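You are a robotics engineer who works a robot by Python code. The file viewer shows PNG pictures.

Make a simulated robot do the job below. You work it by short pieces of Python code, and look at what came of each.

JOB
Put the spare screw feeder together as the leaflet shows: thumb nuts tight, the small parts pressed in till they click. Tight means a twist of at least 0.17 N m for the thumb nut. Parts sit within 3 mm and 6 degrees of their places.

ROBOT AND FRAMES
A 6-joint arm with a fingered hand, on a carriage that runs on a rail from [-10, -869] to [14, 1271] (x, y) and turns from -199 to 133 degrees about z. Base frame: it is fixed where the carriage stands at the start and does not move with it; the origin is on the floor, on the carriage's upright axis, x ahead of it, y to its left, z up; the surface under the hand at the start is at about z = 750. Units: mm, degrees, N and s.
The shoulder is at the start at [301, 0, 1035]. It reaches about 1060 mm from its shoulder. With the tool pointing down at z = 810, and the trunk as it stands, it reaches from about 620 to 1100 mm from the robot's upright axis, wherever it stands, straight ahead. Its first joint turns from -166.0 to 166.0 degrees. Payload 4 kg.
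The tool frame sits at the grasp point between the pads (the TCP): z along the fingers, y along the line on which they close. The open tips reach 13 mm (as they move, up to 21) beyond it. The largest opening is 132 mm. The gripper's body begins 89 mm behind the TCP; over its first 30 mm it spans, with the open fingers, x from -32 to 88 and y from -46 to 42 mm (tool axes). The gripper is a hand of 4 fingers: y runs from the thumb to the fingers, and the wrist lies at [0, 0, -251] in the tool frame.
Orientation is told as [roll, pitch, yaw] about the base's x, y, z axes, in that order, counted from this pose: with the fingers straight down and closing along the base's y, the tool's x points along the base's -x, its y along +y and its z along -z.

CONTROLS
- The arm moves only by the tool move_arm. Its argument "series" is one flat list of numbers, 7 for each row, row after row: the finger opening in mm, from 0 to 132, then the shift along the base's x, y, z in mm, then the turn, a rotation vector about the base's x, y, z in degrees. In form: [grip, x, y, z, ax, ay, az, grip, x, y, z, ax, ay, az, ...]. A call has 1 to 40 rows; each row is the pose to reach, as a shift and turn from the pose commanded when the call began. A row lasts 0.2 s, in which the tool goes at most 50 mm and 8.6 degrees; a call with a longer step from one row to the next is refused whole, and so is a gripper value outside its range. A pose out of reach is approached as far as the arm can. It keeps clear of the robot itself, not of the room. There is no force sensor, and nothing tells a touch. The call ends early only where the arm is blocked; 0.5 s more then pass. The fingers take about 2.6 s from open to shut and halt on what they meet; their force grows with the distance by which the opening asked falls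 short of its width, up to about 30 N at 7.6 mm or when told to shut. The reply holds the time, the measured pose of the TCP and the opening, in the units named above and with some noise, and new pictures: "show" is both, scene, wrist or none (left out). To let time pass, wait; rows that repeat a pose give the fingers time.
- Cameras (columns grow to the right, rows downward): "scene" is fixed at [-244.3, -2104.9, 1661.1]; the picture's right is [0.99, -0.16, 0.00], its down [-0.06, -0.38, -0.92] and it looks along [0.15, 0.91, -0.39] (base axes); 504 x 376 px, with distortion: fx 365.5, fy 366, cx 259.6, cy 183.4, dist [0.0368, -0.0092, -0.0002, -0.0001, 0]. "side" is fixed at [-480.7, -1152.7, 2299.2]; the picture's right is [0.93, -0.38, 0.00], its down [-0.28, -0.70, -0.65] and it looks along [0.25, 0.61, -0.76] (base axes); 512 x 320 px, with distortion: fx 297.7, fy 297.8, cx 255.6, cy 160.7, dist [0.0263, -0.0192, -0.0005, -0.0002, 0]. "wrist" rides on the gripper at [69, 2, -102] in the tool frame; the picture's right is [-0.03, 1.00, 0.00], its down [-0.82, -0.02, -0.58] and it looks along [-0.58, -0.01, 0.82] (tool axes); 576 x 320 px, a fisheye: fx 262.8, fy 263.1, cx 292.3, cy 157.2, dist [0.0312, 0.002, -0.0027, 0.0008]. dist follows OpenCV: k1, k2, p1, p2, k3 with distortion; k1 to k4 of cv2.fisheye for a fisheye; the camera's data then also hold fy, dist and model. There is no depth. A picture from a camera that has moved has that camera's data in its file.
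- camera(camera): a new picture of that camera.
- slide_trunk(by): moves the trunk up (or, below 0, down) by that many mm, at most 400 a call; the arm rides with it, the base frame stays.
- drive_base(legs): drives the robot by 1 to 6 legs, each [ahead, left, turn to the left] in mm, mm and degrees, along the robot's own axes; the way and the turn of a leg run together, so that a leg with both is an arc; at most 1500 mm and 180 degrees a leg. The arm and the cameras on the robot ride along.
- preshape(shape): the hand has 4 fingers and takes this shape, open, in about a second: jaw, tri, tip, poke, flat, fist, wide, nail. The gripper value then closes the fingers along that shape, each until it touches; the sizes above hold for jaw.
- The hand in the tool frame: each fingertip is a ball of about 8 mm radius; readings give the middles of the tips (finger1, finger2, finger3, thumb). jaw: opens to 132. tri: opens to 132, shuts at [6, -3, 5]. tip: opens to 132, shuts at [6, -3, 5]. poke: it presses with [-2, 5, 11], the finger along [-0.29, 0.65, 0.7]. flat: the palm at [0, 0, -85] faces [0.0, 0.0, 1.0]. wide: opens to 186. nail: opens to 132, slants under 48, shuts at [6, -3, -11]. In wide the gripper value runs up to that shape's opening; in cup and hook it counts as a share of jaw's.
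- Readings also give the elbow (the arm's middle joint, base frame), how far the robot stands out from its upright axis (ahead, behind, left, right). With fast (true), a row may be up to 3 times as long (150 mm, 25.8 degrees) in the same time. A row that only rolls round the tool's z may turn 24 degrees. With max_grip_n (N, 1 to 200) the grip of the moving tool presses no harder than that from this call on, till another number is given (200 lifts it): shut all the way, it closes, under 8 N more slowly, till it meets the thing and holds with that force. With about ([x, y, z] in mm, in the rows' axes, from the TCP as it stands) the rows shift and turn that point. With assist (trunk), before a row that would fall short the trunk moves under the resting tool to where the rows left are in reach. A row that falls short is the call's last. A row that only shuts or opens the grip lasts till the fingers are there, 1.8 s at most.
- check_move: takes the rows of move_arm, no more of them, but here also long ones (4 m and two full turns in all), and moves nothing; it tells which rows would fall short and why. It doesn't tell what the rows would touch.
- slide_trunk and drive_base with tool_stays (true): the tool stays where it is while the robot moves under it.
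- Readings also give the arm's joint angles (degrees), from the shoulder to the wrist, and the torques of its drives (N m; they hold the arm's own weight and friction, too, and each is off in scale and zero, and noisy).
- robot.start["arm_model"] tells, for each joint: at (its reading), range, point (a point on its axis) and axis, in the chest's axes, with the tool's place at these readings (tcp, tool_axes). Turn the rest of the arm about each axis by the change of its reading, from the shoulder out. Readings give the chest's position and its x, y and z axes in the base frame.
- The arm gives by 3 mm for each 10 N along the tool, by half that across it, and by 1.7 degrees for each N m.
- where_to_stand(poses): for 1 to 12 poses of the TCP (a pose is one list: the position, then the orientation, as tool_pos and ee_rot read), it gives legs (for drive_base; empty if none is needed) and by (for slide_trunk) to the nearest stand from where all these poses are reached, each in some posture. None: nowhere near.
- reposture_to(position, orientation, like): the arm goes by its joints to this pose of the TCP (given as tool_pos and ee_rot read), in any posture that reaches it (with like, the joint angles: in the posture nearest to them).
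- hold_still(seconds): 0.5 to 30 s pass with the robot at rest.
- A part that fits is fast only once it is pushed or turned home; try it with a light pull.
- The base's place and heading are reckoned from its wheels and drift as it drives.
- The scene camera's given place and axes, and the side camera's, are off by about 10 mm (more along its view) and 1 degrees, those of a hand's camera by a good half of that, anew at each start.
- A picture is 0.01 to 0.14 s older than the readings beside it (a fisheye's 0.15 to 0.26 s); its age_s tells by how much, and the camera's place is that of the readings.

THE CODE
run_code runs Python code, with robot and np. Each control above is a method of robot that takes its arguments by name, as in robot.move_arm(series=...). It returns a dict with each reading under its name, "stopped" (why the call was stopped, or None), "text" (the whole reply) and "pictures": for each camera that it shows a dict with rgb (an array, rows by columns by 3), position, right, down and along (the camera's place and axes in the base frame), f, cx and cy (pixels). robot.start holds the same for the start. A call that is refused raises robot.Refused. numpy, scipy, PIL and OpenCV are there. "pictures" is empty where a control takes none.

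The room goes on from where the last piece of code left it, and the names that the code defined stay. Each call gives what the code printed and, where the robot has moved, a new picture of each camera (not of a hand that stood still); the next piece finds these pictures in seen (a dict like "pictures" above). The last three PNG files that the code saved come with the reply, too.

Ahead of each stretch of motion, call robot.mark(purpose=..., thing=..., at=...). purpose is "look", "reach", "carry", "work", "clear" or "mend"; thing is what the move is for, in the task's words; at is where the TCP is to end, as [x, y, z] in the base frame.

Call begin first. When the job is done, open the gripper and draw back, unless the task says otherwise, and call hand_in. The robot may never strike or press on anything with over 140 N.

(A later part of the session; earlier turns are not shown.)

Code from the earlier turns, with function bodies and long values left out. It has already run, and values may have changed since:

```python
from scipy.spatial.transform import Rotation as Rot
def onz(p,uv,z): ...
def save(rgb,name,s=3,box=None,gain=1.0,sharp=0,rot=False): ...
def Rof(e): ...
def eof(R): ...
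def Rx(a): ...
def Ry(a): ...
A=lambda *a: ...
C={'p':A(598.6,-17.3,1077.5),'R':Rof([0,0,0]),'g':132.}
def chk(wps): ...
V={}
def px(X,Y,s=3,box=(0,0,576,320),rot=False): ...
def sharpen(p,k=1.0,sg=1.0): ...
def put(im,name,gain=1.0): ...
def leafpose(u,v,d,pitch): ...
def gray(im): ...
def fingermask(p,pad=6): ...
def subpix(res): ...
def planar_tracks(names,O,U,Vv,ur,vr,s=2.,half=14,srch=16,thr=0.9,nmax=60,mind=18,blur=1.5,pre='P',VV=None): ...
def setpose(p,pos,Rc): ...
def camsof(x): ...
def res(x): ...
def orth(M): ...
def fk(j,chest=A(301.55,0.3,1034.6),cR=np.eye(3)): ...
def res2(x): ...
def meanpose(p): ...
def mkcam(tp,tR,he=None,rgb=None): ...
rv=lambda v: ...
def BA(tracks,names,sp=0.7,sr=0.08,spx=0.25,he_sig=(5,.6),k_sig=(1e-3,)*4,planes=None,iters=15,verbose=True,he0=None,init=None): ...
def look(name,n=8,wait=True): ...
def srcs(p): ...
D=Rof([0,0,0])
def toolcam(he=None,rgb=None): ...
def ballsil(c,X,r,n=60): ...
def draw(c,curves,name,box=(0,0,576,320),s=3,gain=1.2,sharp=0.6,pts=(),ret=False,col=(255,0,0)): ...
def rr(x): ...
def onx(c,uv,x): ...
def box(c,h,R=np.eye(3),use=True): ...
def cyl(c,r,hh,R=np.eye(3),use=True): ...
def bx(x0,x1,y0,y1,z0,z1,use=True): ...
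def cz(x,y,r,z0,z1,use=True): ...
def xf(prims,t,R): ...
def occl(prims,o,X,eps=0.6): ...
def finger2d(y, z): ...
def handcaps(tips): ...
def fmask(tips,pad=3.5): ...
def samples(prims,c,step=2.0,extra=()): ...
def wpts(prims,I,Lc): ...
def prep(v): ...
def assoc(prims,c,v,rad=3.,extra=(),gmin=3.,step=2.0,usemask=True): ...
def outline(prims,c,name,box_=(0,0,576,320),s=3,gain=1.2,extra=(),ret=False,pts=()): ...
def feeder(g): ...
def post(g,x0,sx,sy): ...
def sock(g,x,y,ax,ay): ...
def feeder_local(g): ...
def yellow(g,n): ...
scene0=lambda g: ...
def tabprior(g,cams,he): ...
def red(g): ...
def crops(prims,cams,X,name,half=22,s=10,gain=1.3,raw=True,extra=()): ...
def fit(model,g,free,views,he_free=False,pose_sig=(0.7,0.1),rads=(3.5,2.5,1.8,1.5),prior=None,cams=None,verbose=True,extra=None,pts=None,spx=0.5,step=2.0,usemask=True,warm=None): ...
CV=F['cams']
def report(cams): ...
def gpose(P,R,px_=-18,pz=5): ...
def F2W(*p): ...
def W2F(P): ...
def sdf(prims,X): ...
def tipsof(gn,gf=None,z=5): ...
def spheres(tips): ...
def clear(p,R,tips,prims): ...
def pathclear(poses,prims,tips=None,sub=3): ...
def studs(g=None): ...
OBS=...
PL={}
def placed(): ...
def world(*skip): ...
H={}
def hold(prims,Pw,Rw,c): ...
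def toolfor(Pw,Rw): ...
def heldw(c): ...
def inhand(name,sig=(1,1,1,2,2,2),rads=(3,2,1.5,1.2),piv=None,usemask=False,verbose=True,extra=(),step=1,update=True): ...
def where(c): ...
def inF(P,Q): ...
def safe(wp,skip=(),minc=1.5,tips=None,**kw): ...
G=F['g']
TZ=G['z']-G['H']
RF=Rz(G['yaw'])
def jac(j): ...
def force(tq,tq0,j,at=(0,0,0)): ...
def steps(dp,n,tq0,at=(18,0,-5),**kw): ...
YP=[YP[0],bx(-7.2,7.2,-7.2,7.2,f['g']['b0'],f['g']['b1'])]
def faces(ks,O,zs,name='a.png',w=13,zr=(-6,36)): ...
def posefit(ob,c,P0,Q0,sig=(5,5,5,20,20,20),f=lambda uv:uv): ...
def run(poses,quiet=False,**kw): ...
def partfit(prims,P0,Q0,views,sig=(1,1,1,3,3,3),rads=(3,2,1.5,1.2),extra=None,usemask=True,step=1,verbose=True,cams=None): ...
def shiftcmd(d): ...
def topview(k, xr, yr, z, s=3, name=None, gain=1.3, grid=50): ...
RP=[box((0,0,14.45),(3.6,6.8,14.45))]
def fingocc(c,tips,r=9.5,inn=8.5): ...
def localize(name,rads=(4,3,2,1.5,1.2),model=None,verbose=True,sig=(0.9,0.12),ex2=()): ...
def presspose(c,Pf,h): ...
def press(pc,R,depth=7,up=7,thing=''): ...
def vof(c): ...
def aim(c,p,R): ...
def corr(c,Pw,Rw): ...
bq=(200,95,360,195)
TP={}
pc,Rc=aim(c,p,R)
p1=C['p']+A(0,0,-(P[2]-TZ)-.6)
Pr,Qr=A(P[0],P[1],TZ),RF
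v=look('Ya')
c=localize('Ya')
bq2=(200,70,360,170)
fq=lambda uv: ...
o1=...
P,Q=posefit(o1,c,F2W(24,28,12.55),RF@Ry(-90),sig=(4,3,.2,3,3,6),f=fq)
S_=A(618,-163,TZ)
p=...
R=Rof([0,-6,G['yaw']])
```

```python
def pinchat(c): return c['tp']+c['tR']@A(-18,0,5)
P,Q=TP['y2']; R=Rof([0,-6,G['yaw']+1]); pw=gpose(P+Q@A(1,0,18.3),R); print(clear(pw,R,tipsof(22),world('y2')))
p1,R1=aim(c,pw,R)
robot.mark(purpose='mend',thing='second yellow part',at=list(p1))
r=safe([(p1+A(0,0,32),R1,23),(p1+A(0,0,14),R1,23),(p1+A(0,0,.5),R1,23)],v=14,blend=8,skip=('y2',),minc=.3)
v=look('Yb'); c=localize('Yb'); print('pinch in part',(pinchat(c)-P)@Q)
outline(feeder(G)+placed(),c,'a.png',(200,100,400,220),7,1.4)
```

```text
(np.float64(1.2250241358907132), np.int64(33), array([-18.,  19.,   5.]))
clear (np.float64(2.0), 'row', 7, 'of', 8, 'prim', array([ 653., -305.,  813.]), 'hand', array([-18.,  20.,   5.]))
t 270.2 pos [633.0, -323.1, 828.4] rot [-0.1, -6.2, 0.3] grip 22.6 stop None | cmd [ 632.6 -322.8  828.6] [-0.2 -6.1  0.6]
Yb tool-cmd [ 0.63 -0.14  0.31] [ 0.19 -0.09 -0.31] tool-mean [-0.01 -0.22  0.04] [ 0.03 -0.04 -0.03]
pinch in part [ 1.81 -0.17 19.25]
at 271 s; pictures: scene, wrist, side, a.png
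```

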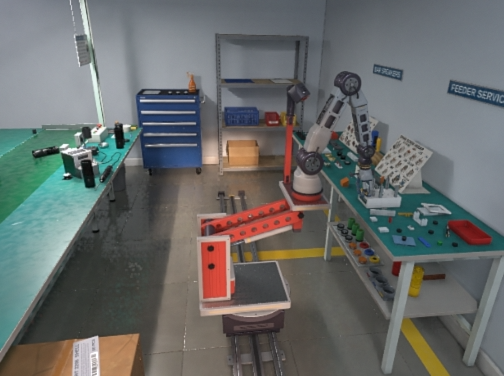

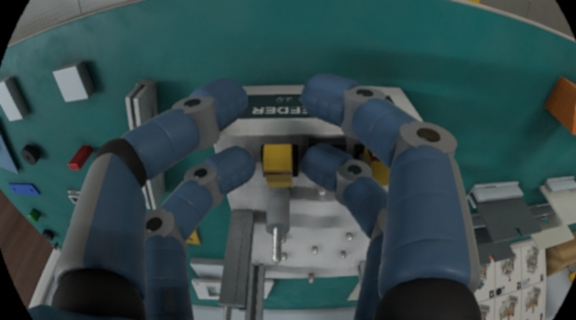

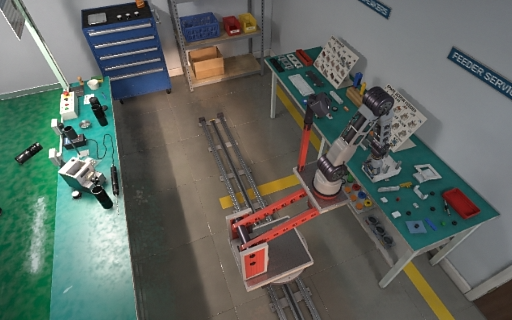

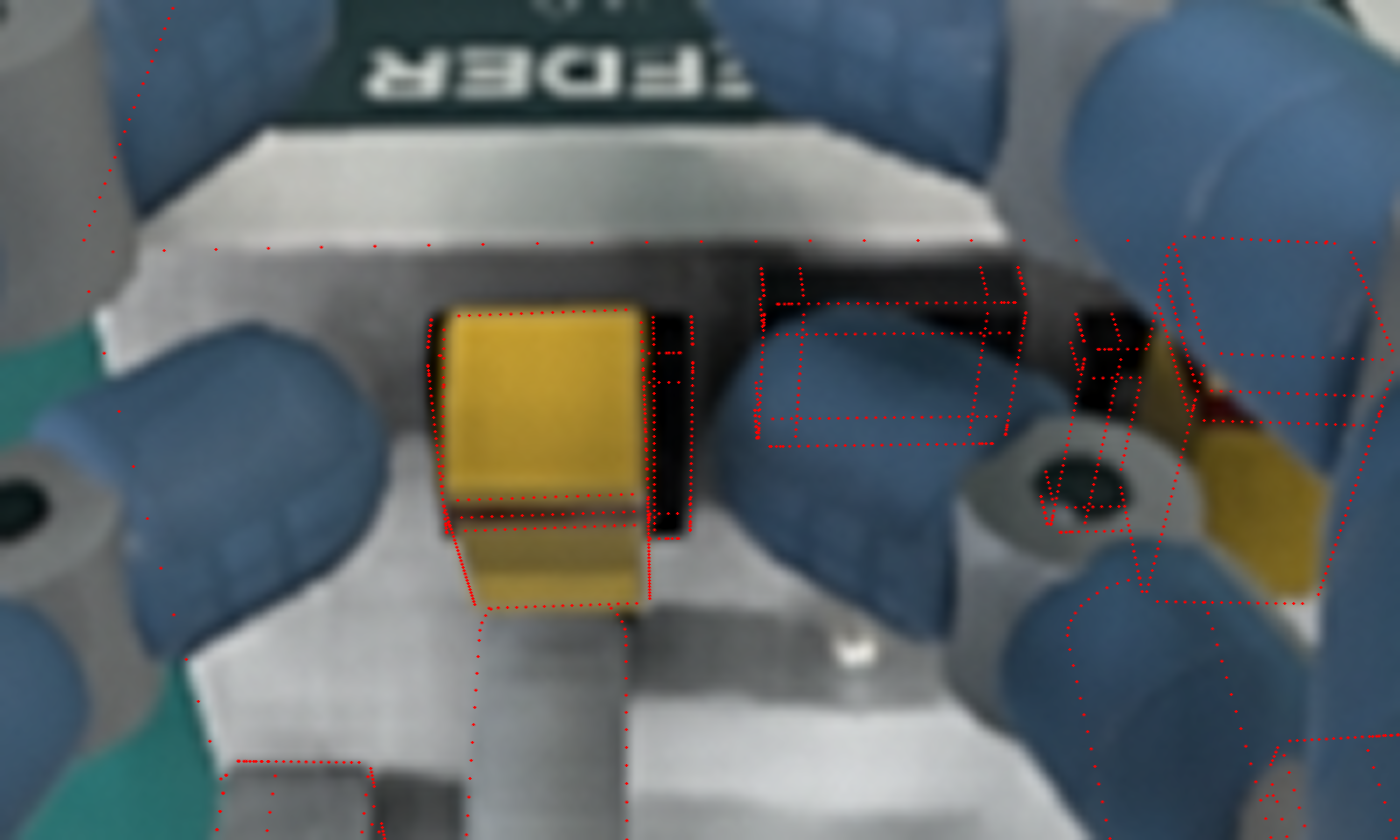

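```python
def pinch(n=10,pre=18): 
    return run([(C['p'],C['R'],pre),(C['p'],C['R'],4)],quiet=True,max_grip_n=n)
r=pinch(10); hold(YP,P,Q,c); PL.pop('y2')
r=run([(C['p']+A(-z*.1,0,z),C['R'],4) for z in(3,9,18,26)],quiet=True)
v=look('Yc'); c=localize('Yc'); P,Q=inhand('Yc',sig=(.4,1,1.5,2,3,2),piv=(-18,0,5),extra=fingocc(c,v['tips'])); print(inF(P,Q))
S_=A(622,-163,TZ)
def standpose(tilt):
    Q=Ry(tilt); P=S_+A(0,0,7.15*np.sin(np.radians(-tilt))+2.5); p,R=toolfor(P,Q)
    e=eof(R); R=Rof([0,e[1],0]); return P-R@H['t'],R
p,R=standpose(-11); print(p,eof(R))
robot.mark(purpose='mend',thing='second yellow part',at=list(p))
r=safe([((622,-290,868),Rof([0,0,0]),None),((612,-200,862),Rof([0,12,0]),None),(p+A(0,0,35),Rof([0,eof(R)[1]-8,0]),None),(p+A(0,0,10),R,None),(p,R,None)],tips=v['tips'],v=30,w=7,blend=14)
v=look('Yd'); c=localize('Yd'); P,Q=inhand('Yd',sig=(.4,1,1,2,3,2),piv=(-18,0,5),extra=fingocc(c,v['tips'])); print(P-S_,Rot.from_matrix(Q).as_euler('xyz',degrees=True))
outline(feeder(G)+heldw(c),c,'a.png',(100,60,460,260),4,1.4)
```

```text
Yc tool-cmd [-0.28 -0.63  0.09] [ 0.15 -0.02 -0.31] tool-mean [-0.1  -0.38  0.66] [ 0.02  0.02 -0.05]
tx=-0.14(0.36) ty=-0.25(0.33) tz=-0.27(0.51) ax=-0.12(1.71) ay=2.16(0.68) az=0.69(1.02)
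   Yc 56 med 0.29 
(array([ 20.75, -27.27,  31.59]), array([ -2.1 , -63.42,   2.17]))
[ 611.   -162.54  789.59] [ 0.   46.34  0.  ]
clear (np.float64(15.0), 'row', 11, 'of', 12, 'prim', array([930.,   0., 725.]), 'hand', array([-18.,  12.,   5.]))
 part clear by row [19, 19, 13, 16, 29, 36, 41, 49, 59, 64, 64, 64]
t 277.1 pos [611.5, -162.5, 789.7] rot [-0.1, 46.3, 0.0] grip 7.9 stop None | cmd [ 611.  -162.5  789.6] [ 0.  46.3  0. ]
Yd tool-cmd [-0.15 -0.66  0.56] [ 0.02  0.02 -0.04] tool-mean [-0.67 -0.16 -0.12] [ 0.   -0.01 -0.02]
tx=0.01(0.33) ty=-0.09(0.38) tz=-0.06(0.46) ax=-0.52(1.72) ay=0.26(0.71) az=0.21(1.30)
   Yd 50 med 0.09 
[-0.21 -0.7   4.46] [ -0.97 -10.73  -0.15]
at 278 s; pictures: scene, wrist, side, a.png
```

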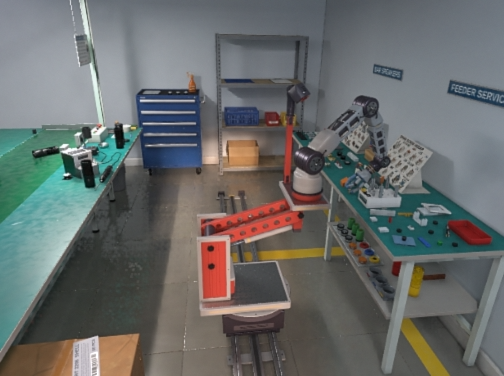

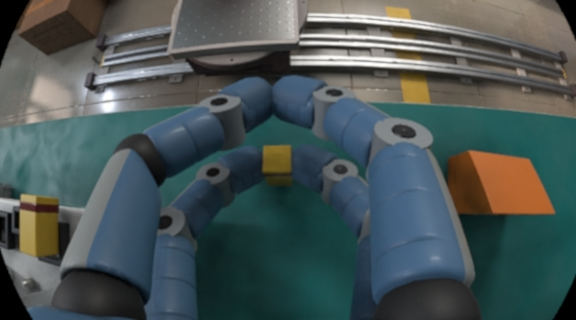

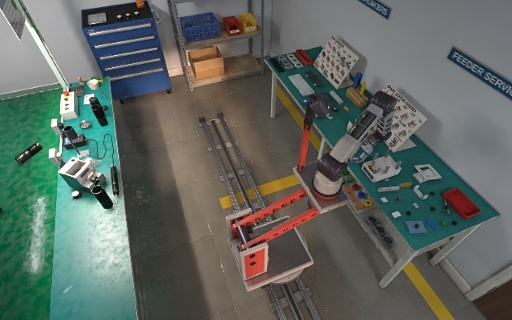

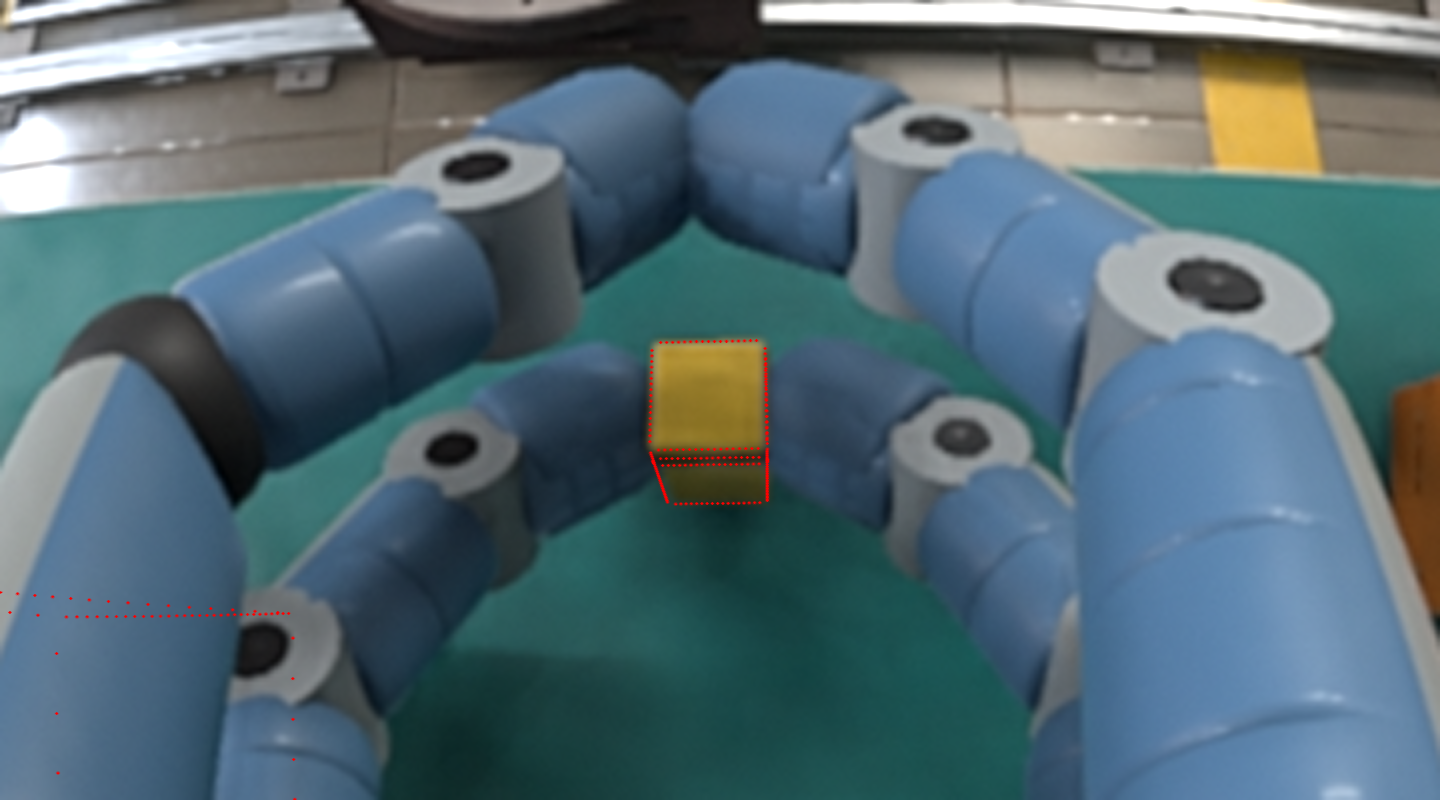

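```python
def standup(c,P,Q,tag):
    low=P+Q@A(-7.15,0,0); dz=low[2]-TZ+.3; p1=C['p']-A(0,0,dz)
    run([(p1,C['R'],4),(p1,C['R'],26)],quiet=True); H.clear()
    Ps=A(low[0]+7.15,P[1],TZ); a0=eof(C['R'])[1]; pin0=C['p']+C['R']@A(-18,0,5); pin1=Ps+A(0,0,17.6)+(vof(c)['cp']-c['tp']); n=int(np.ceil(a0/7))+1
    s=lambda t:t*t*(3-2*t)*.4+t*.6
    run([(gpose(pin0+(pin1-pin0)*s(i/n),Rof([0,a0*(1-s(i/n)),0])),Rof([0,a0*(1-s(i/n)),0]),26) for i in range(1,n+1)],quiet=True)
    v=look(tag); c=localize(tag)
    P,Q=partfit(YP[:1],Ps,np.eye(3),[tag],(3,2,.01,.01,.01,6),usemask=False,rads=(6,5,4,3)); P,Q=partfit(YP,P,Q,[tag],(3,2,.01,.01,.01,6),usemask=False,rads=(1.6,1.2))
    print('pinch in part',(pinchat(c)-P)@Q,'yaw',eof(c['tR'])[2],Rot.from_matrix(Q).as_euler('xyz',degrees=True))
    outline(feeder(G)+xf(YP,P,Q),c,'a.png',(200,100,360,220),7,1.4); return c,P,Q
c,P,Q=standup(c,P,Q,'Ye')
```

```text
Ye tool-cmd [ 0.06  0.93 -0.24] [ 0.09 -0.02 -0.21] tool-mean [-0.67  0.35 -0.61] [ 0.03  0.01 -0.03]
tx=1.40(0.10) ty=1.14(0.05) tz=0.00(0.01) ax=-0.00(0.01) ay=0.00(0.01) az=-1.20(0.45)
   Ye 159 med 0.15 
tx=0.19(0.09) ty=-0.03(0.04) tz=0.00(0.01) ax=-0.00(0.01) ay=0.00(0.01) az=-0.08(0.44)
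   Ye 215 med 0.12 
pinch in part [-1.4  0.4 16.8] yaw -0.20949357815302191 [-0.    0.   -1.27]
at 282 s; pictures: scene, wrist, side, a.png
```

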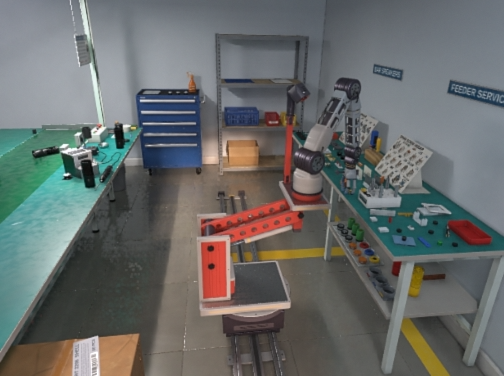

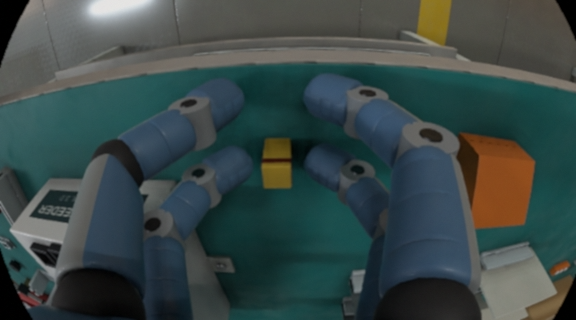

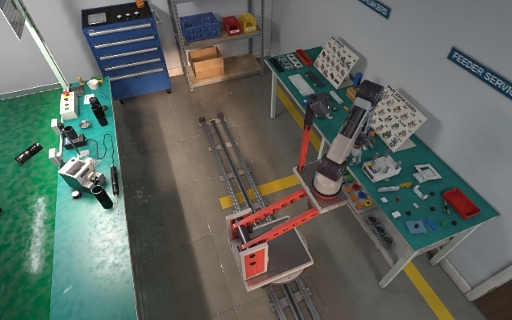

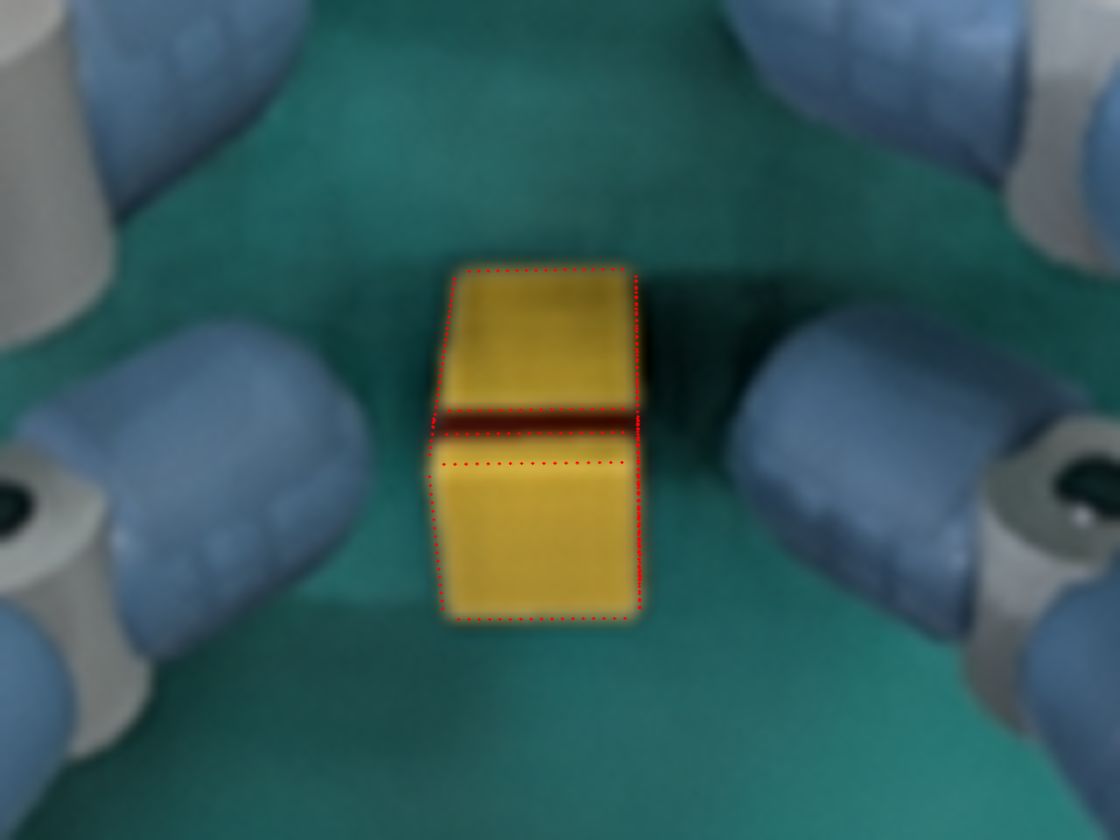

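```python
import inspect
names=['path','go','run','safe','chk','look','localize','aim','corr','gpose','pinchat','pinch','hold','where','heldw','toolfor','inhand','partfit','fit','posefit','tri','onz','px','fingocc','inF','force','steps','presspose','press','standpose','standup','box','cyl','bx','cz','xf','feeder','studs','world','clear','tipsof','outline','save','draw','crops','faces','topview','snap']
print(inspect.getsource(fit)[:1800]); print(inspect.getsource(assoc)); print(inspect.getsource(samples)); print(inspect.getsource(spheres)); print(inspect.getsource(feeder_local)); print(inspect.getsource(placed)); print(G)
outline(feeder(G)+xf(YP,P,Q)+PL['y1'],c,'a.png',(0,0,576,320),3,1.3)
```

```text
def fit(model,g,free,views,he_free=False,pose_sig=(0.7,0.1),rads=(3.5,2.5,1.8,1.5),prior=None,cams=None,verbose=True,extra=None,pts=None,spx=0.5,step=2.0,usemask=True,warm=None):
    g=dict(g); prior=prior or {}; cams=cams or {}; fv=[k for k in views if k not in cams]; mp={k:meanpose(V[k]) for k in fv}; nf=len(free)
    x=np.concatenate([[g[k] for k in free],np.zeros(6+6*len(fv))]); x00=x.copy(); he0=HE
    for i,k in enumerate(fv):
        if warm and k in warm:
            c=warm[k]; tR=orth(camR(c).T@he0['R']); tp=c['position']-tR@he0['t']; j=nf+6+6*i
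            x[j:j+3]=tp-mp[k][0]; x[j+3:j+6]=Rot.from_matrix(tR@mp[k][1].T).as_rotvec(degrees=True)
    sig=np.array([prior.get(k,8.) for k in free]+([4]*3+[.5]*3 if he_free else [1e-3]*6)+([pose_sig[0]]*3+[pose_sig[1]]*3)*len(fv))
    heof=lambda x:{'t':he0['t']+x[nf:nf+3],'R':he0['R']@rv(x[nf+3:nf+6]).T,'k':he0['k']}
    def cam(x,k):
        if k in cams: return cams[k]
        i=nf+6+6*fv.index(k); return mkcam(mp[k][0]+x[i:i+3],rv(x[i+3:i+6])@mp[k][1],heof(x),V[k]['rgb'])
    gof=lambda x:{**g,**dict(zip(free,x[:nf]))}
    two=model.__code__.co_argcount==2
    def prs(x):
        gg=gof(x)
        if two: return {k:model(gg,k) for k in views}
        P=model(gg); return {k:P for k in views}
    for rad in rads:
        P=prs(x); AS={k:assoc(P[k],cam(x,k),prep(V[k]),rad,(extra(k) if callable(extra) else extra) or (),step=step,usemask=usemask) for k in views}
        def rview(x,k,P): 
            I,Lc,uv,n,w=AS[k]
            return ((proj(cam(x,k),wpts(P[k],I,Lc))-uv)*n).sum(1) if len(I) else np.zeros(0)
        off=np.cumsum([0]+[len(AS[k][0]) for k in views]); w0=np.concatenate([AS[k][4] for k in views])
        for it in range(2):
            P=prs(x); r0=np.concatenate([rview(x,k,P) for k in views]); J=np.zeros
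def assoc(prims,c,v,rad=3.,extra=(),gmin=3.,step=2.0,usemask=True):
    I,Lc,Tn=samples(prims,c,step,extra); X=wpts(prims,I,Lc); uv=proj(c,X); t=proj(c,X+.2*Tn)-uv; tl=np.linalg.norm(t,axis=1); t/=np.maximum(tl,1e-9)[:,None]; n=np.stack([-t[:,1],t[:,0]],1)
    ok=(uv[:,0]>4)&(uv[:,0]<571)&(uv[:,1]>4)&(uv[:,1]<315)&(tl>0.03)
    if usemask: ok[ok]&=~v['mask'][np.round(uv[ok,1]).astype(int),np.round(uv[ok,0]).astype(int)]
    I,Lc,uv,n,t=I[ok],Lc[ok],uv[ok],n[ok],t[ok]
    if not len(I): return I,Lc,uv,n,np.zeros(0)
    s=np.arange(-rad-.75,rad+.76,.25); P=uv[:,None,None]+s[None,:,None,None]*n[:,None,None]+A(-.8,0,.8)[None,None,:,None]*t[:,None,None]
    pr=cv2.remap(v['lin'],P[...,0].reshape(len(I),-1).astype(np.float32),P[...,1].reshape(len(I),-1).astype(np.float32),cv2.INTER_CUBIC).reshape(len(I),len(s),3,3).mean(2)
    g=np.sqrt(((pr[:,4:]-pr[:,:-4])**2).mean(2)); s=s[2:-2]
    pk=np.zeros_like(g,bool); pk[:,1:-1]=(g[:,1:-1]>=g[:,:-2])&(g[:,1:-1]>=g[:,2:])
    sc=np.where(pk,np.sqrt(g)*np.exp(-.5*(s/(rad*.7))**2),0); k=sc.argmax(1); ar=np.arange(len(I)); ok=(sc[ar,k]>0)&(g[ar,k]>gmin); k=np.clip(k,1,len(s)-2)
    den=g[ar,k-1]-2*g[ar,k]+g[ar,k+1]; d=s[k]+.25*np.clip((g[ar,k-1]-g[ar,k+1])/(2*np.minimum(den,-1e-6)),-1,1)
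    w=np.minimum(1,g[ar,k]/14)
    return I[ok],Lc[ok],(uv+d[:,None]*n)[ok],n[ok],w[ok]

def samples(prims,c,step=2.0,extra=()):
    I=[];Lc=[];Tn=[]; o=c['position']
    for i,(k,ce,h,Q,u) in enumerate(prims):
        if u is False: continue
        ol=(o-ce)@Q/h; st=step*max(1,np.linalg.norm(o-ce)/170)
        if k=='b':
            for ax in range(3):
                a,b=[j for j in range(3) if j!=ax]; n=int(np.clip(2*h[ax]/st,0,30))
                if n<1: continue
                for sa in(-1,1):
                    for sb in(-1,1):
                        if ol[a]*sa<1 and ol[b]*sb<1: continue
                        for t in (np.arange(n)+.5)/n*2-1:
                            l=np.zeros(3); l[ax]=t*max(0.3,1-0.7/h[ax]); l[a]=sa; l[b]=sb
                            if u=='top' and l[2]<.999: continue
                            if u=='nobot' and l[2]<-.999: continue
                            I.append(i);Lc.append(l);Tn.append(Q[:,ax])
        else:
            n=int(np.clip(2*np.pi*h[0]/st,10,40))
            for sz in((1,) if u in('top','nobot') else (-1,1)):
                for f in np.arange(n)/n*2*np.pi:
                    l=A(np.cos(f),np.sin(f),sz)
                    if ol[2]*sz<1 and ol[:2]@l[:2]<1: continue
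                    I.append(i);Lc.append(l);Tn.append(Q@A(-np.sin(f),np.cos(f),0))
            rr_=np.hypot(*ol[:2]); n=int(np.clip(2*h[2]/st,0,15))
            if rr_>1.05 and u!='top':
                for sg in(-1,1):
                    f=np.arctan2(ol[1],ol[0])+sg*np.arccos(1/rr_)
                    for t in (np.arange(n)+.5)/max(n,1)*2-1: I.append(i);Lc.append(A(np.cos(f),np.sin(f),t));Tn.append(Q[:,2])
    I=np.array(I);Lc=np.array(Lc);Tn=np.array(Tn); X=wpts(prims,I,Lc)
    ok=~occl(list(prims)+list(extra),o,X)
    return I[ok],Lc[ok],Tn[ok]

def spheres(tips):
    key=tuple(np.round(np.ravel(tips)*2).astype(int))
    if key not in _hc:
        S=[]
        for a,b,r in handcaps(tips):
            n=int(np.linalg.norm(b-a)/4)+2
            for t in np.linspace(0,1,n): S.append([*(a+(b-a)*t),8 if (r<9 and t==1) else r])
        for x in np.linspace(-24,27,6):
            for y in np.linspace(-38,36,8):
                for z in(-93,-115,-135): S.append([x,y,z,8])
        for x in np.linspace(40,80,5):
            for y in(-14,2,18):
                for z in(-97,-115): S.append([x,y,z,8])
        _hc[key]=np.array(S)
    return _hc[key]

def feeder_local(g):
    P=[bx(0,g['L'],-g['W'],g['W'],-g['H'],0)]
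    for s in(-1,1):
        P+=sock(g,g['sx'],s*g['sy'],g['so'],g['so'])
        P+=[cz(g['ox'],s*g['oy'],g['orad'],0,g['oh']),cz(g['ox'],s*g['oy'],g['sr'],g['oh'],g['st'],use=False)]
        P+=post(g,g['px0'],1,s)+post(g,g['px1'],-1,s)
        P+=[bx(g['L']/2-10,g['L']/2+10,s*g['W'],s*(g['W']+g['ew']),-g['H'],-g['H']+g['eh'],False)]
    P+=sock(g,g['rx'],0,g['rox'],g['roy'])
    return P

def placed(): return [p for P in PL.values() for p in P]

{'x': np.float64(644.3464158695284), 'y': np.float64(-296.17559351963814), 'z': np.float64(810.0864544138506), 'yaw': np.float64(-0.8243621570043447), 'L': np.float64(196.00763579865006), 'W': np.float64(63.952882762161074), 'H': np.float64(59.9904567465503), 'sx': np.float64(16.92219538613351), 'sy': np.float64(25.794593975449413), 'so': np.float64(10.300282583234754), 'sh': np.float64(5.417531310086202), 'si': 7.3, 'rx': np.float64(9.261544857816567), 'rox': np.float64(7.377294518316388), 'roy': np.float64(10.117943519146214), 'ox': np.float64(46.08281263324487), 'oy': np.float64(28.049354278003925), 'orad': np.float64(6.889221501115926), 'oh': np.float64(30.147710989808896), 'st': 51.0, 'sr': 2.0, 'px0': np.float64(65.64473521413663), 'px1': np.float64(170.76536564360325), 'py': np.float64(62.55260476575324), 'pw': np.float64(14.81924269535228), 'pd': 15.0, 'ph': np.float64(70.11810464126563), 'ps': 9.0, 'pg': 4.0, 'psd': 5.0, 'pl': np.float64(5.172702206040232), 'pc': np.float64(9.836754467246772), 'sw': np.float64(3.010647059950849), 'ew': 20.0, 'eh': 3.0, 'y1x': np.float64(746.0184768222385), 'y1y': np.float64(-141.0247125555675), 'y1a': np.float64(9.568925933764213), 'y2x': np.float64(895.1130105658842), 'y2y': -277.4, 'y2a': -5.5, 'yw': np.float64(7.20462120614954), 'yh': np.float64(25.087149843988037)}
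at 282 s; pictures: a.png
```

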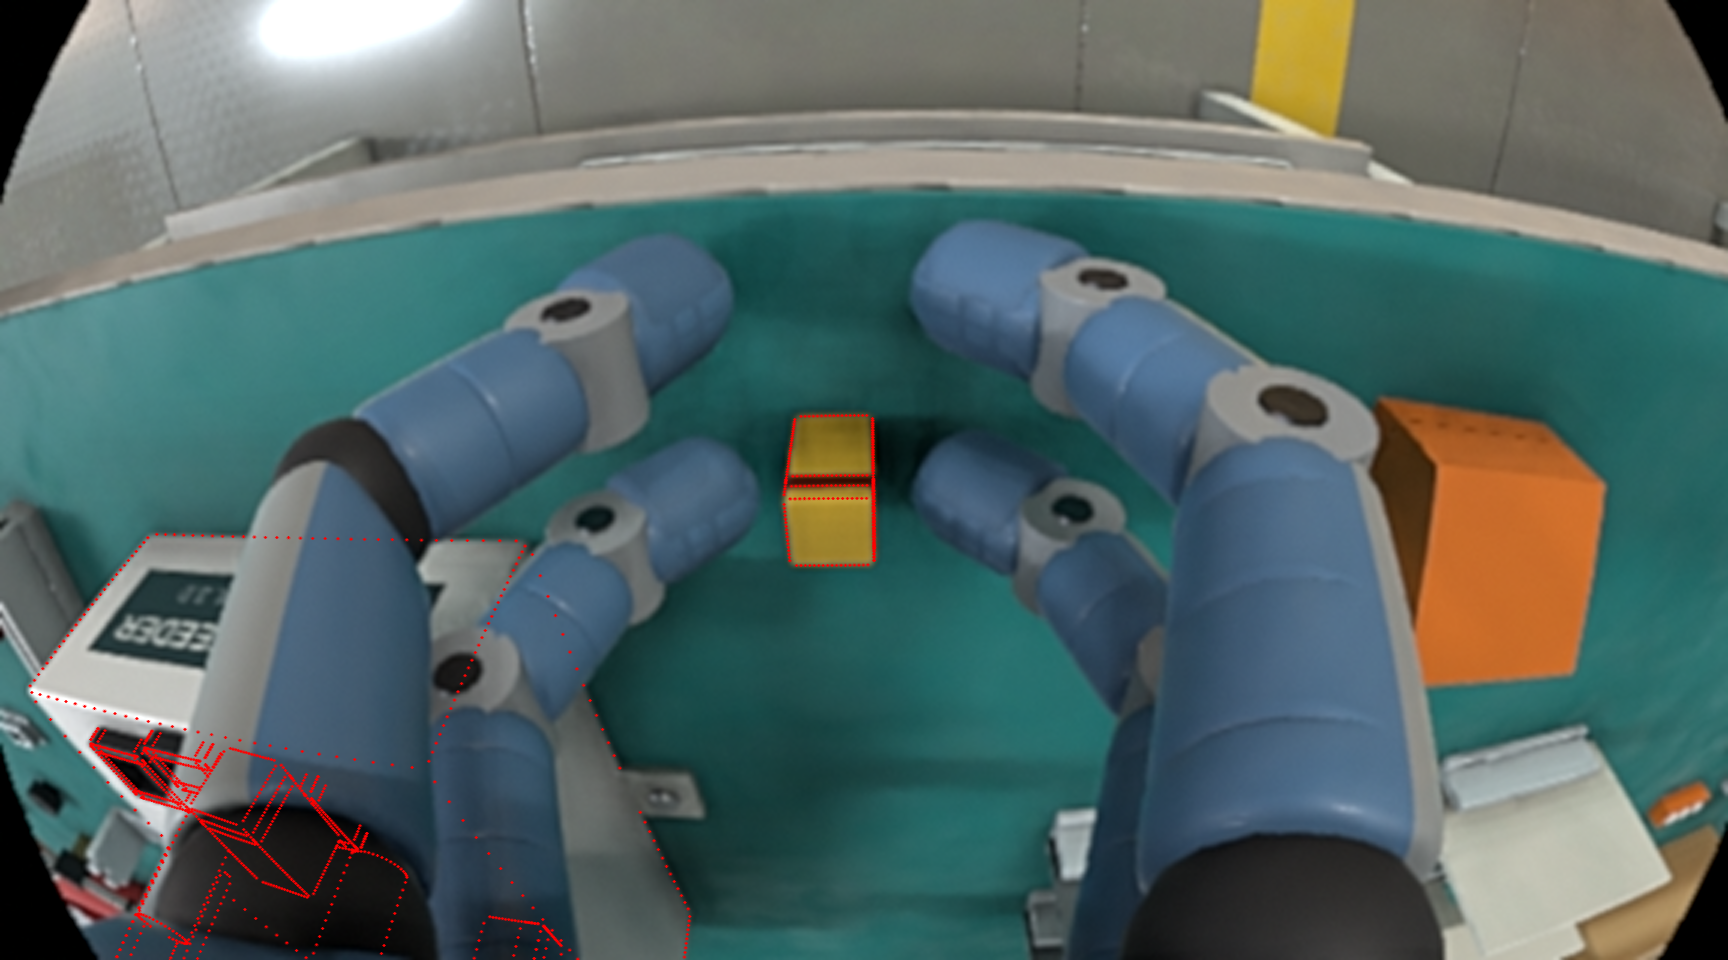

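```python
R=Rof([0,0,G['yaw']])
p,Rc=aim(c,gpose(P+A(0,0,17.5),Rof([0,0,-1.1])),Rof([0,0,-1.1]))
robot.mark(purpose='mend',thing='yellow block',at=list(p))
run([(p,Rc,22),(p,Rc,18),(p,Rc,4)],quiet=True,max_grip_n=10)
v=look('Yf'); c=localize('Yf'); hold(YP,P+A(0,0,.8),Q,c); print(H['t'],v['gw'])
P1,Q1=inhand('Yf',sig=(.2,1,1,2,1.5,2),piv=(-18,0,4)); print(H['t'],P1,Rot.from_matrix(Q1).as_euler('xyz',degrees=True),(pinchat(c)-P1)@Q1)
outline(feeder(G)+heldw(c),c,'a.png',(200,100,360,220),7,1.4)
pt,Rt=toolfor(F2W(G['sx'],-G['sy'],9),RF); print(pt,eof(Rt))
```

```text
Yf tool-cmd [-0.01  0.97  0.14] [ 0.13 -0.03 -0.09] tool-mean [-0.07  0.03 -0.53] [ 0.02 -0.01 -0.02]
[-18.07  -0.09  22.09] 14.5
tx=-0.06(0.18) ty=0.27(0.08) tz=0.03(0.26) ax=0.47(0.61) ay=0.37(0.59) az=0.23(0.81)
   Yf 166 med 0.17 
[-18.01   0.04  22.11] [ 623.45 -162.46  750.87] [-0.47  0.36 -1.5 ] [-0.12 -0.19 17.11]
[ 642.74 -322.35  841.08] [ 0.5  -0.37 -0.31]
at 290 s; pictures: scene, wrist, side, a.png
```

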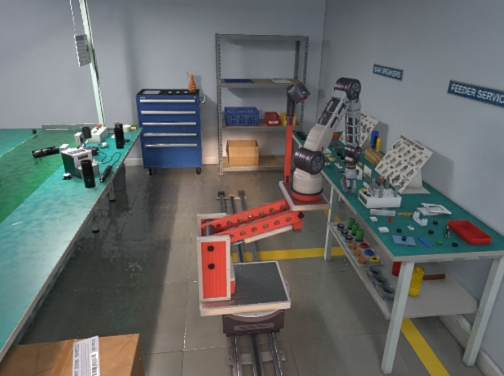

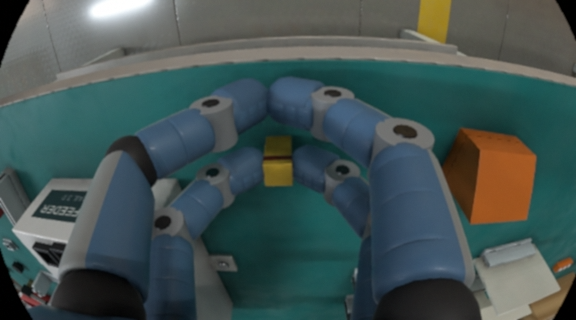

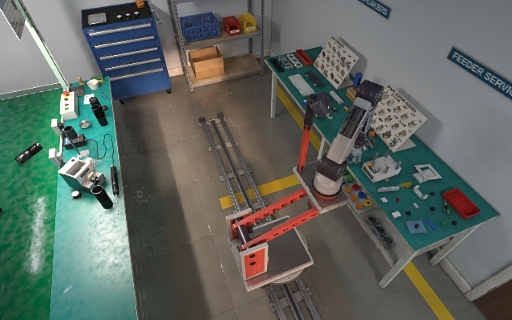

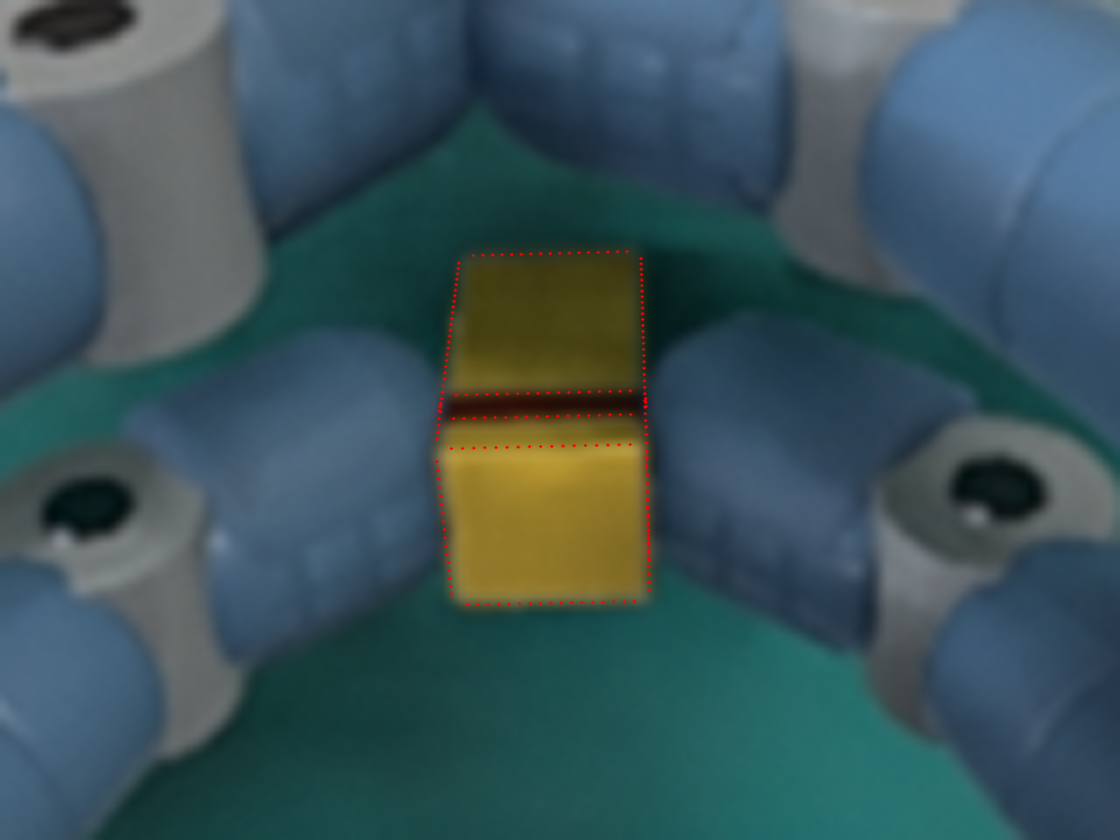

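```python
pt,Rt=toolfor(F2W(G['sx'],-G['sy'],9),RF); pt=pt+A(0,-.3,0)
robot.mark(purpose='carry',thing='yellow block',at=list(pt))
p0=C['p'].copy()
safe([(p0+A(0,0,25),None,None),(A(612,-185,870),Rt,None),(pt+A(-6,25,28),Rt,None),(pt+A(0,0,16),Rt,None),(pt,Rt,None)],max_grip_n=200,quiet=True,blend=15)
v=look('Yg'); c=localize('Yg'); P1,Q1=inhand('Yg',sig=(.2,1,1,2,1.5,2),piv=(-18,0,4)); print(H['t'],inF(P1,Q1),v['gw'])
outline(feeder(G)+heldw(c)+PL['y1'],c,'a.png',(200,90,400,220),7,1.4)
```

```text
clear (np.float64(12.6), 'row', 8, 'of', 9, 'prim', array([ 661., -331.,  813.]), 'hand', array([-18., -10.,   5.]))
 part clear by row [63, 60, 50, 48, 29, 17, 23, 13, 4]
Yg tool-cmd [0.75 0.16 0.12] [ 0.15 -0.11 -0.18] tool-mean [-0.07 -0.03 -0.34] [ 0.02  0.03 -0.08]
tx=-0.10(0.18) ty=0.06(0.06) tz=-0.57(0.28) ax=-0.62(0.37) ay=0.39(0.50) az=0.46(0.51)
   Yg 205 med 0.22 
[-17.99   0.3   21.54] (array([ 17.69, -25.67,   9.74]), array([ 0.77,  0.3 , -0.64])) 14.1
at 295 s; pictures: scene, wrist, side, a.png
```

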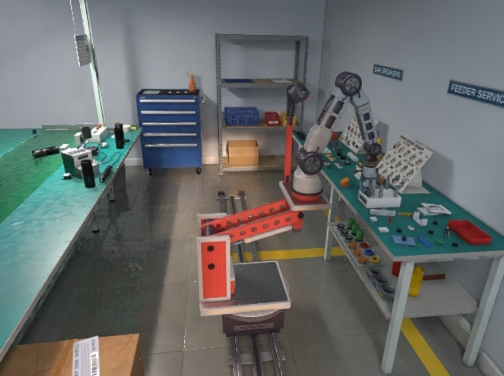

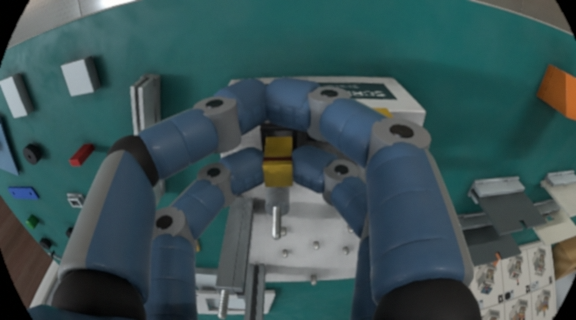

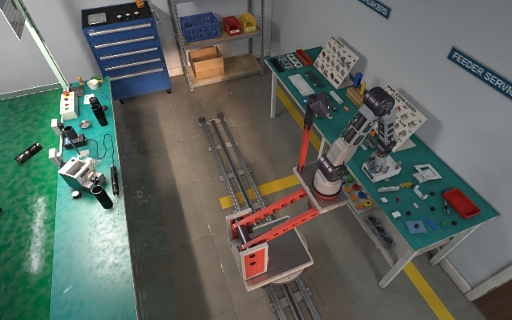

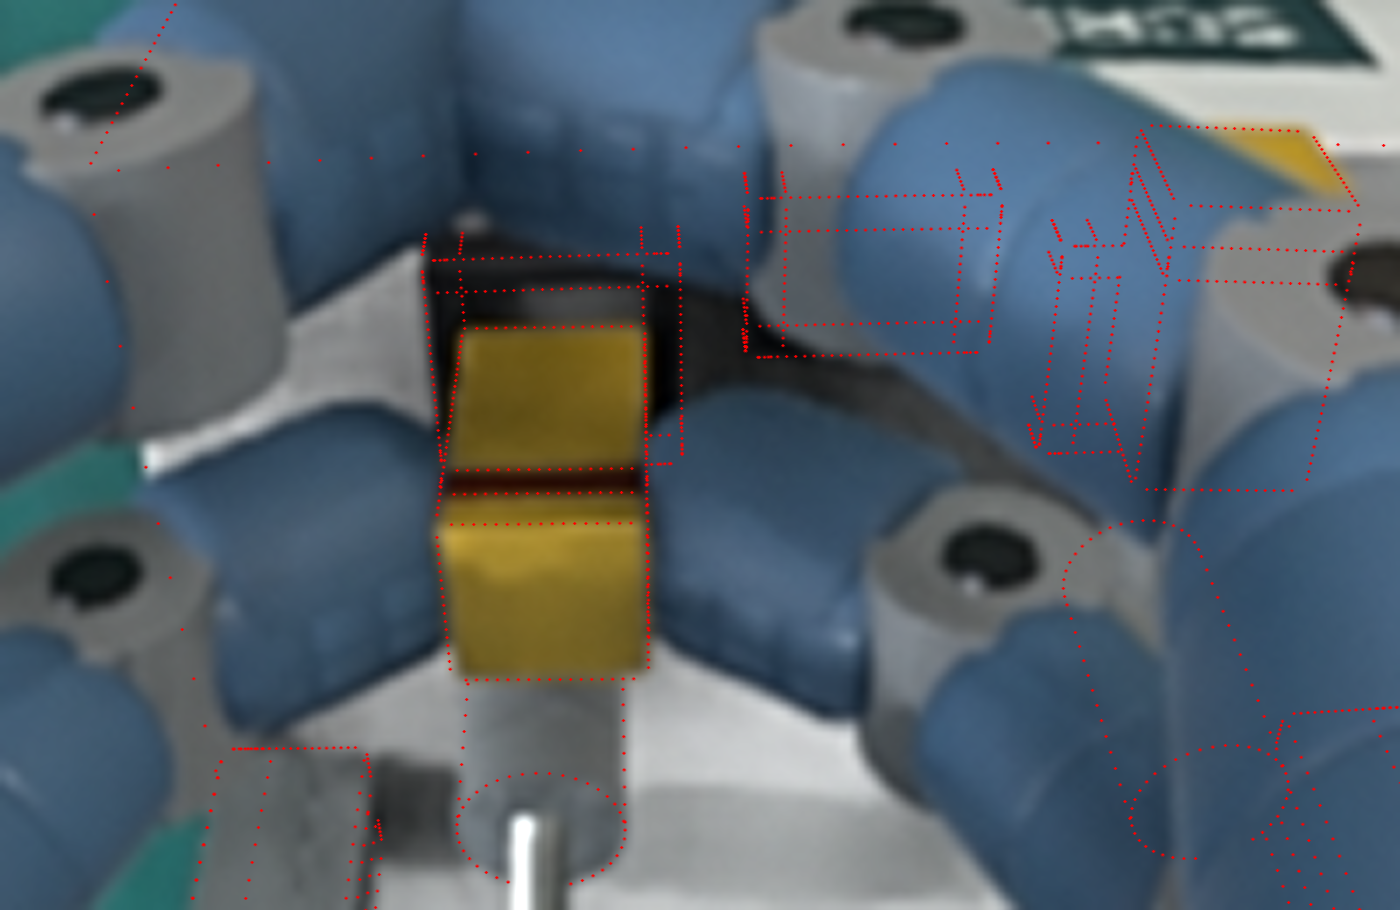

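```python
p,Rc=corr(c,F2W(G['sx'],-G['sy'],7),RF); p=p+A(-.2,0,0)
robot.mark(purpose='carry',thing='yellow block',at=list(p-A(0,0,7)))
run([(p,Rc,4)],quiet=True)
v=look('Yh'); c=localize('Yh'); P1,Q1=inhand('Yh',sig=(.2,.5,.5,1,1,1),piv=(-18,0,4)); print(H['t'],inF(P1,Q1),v['gw']); TQ=v['tq']
```

```text
Yh tool-cmd [1.93 0.04 1.  ] [ 0.34 -0.21 -0.3 ] tool-mean [-0.05 -0.25 -0.26] [ 0.03  0.02 -0.09]
tx=-0.06(0.17) ty=-0.03(0.06) tz=0.06(0.25) ax=-0.05(0.36) ay=0.12(0.45) az=0.01(0.47)
   Yh 221 med 0.22 
[-18.01   0.28  21.6 ] (array([ 17.96, -25.88,   7.85]), array([ 0.23,  0.02, -0.13])) 14.1
at 298 s; pictures: scene, wrist, side
```

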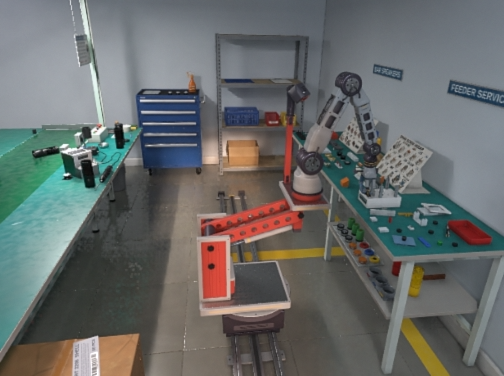

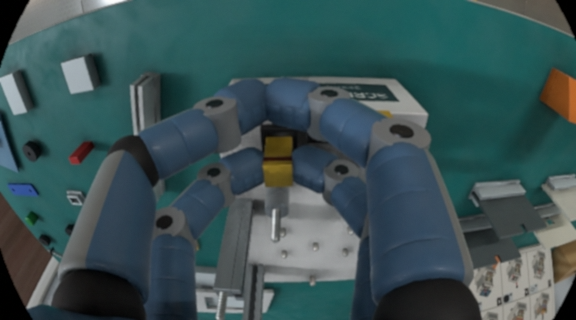

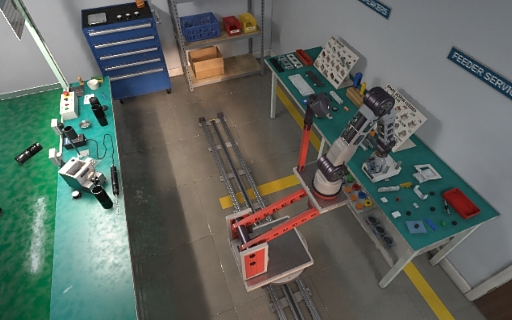

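```python
p,Rc=corr(c,F2W(G['sx'],-G['sy'],6.8),RF)
run([(p,C['R'],4)],quiet=True)
v=look('Yi'); c=localize('Yi'); P1,Q1=inhand('Yi',sig=(.2,.5,.5,1,1,1),piv=(-18,0,4)); print(H['t'],inF(P1,Q1),v['gw'],force(v['tq'],TQ,v['j'],(18,0,-20)))
```

```text
Yi tool-cmd [0.98 0.24 0.09] [ 0.36 -0.21 -0.3 ] tool-mean [-0.24 -0.57 -0.11] [ 0.03  0.05 -0.1 ]
tx=-0.04(0.17) ty=-0.01(0.06) tz=0.07(0.25) ax=0.09(0.35) ay=0.08(0.43) az=-0.02(0.47)
   Yi 205 med 0.22 
[-18.03   0.24  21.67] (array([ 15.98, -25.59,   5.82]), array([ 0.17,  0.1 , -0.1 ])) 14.1 [ 0.02 -0.16  0.21]
at 303 s; pictures: scene, wrist, side
```

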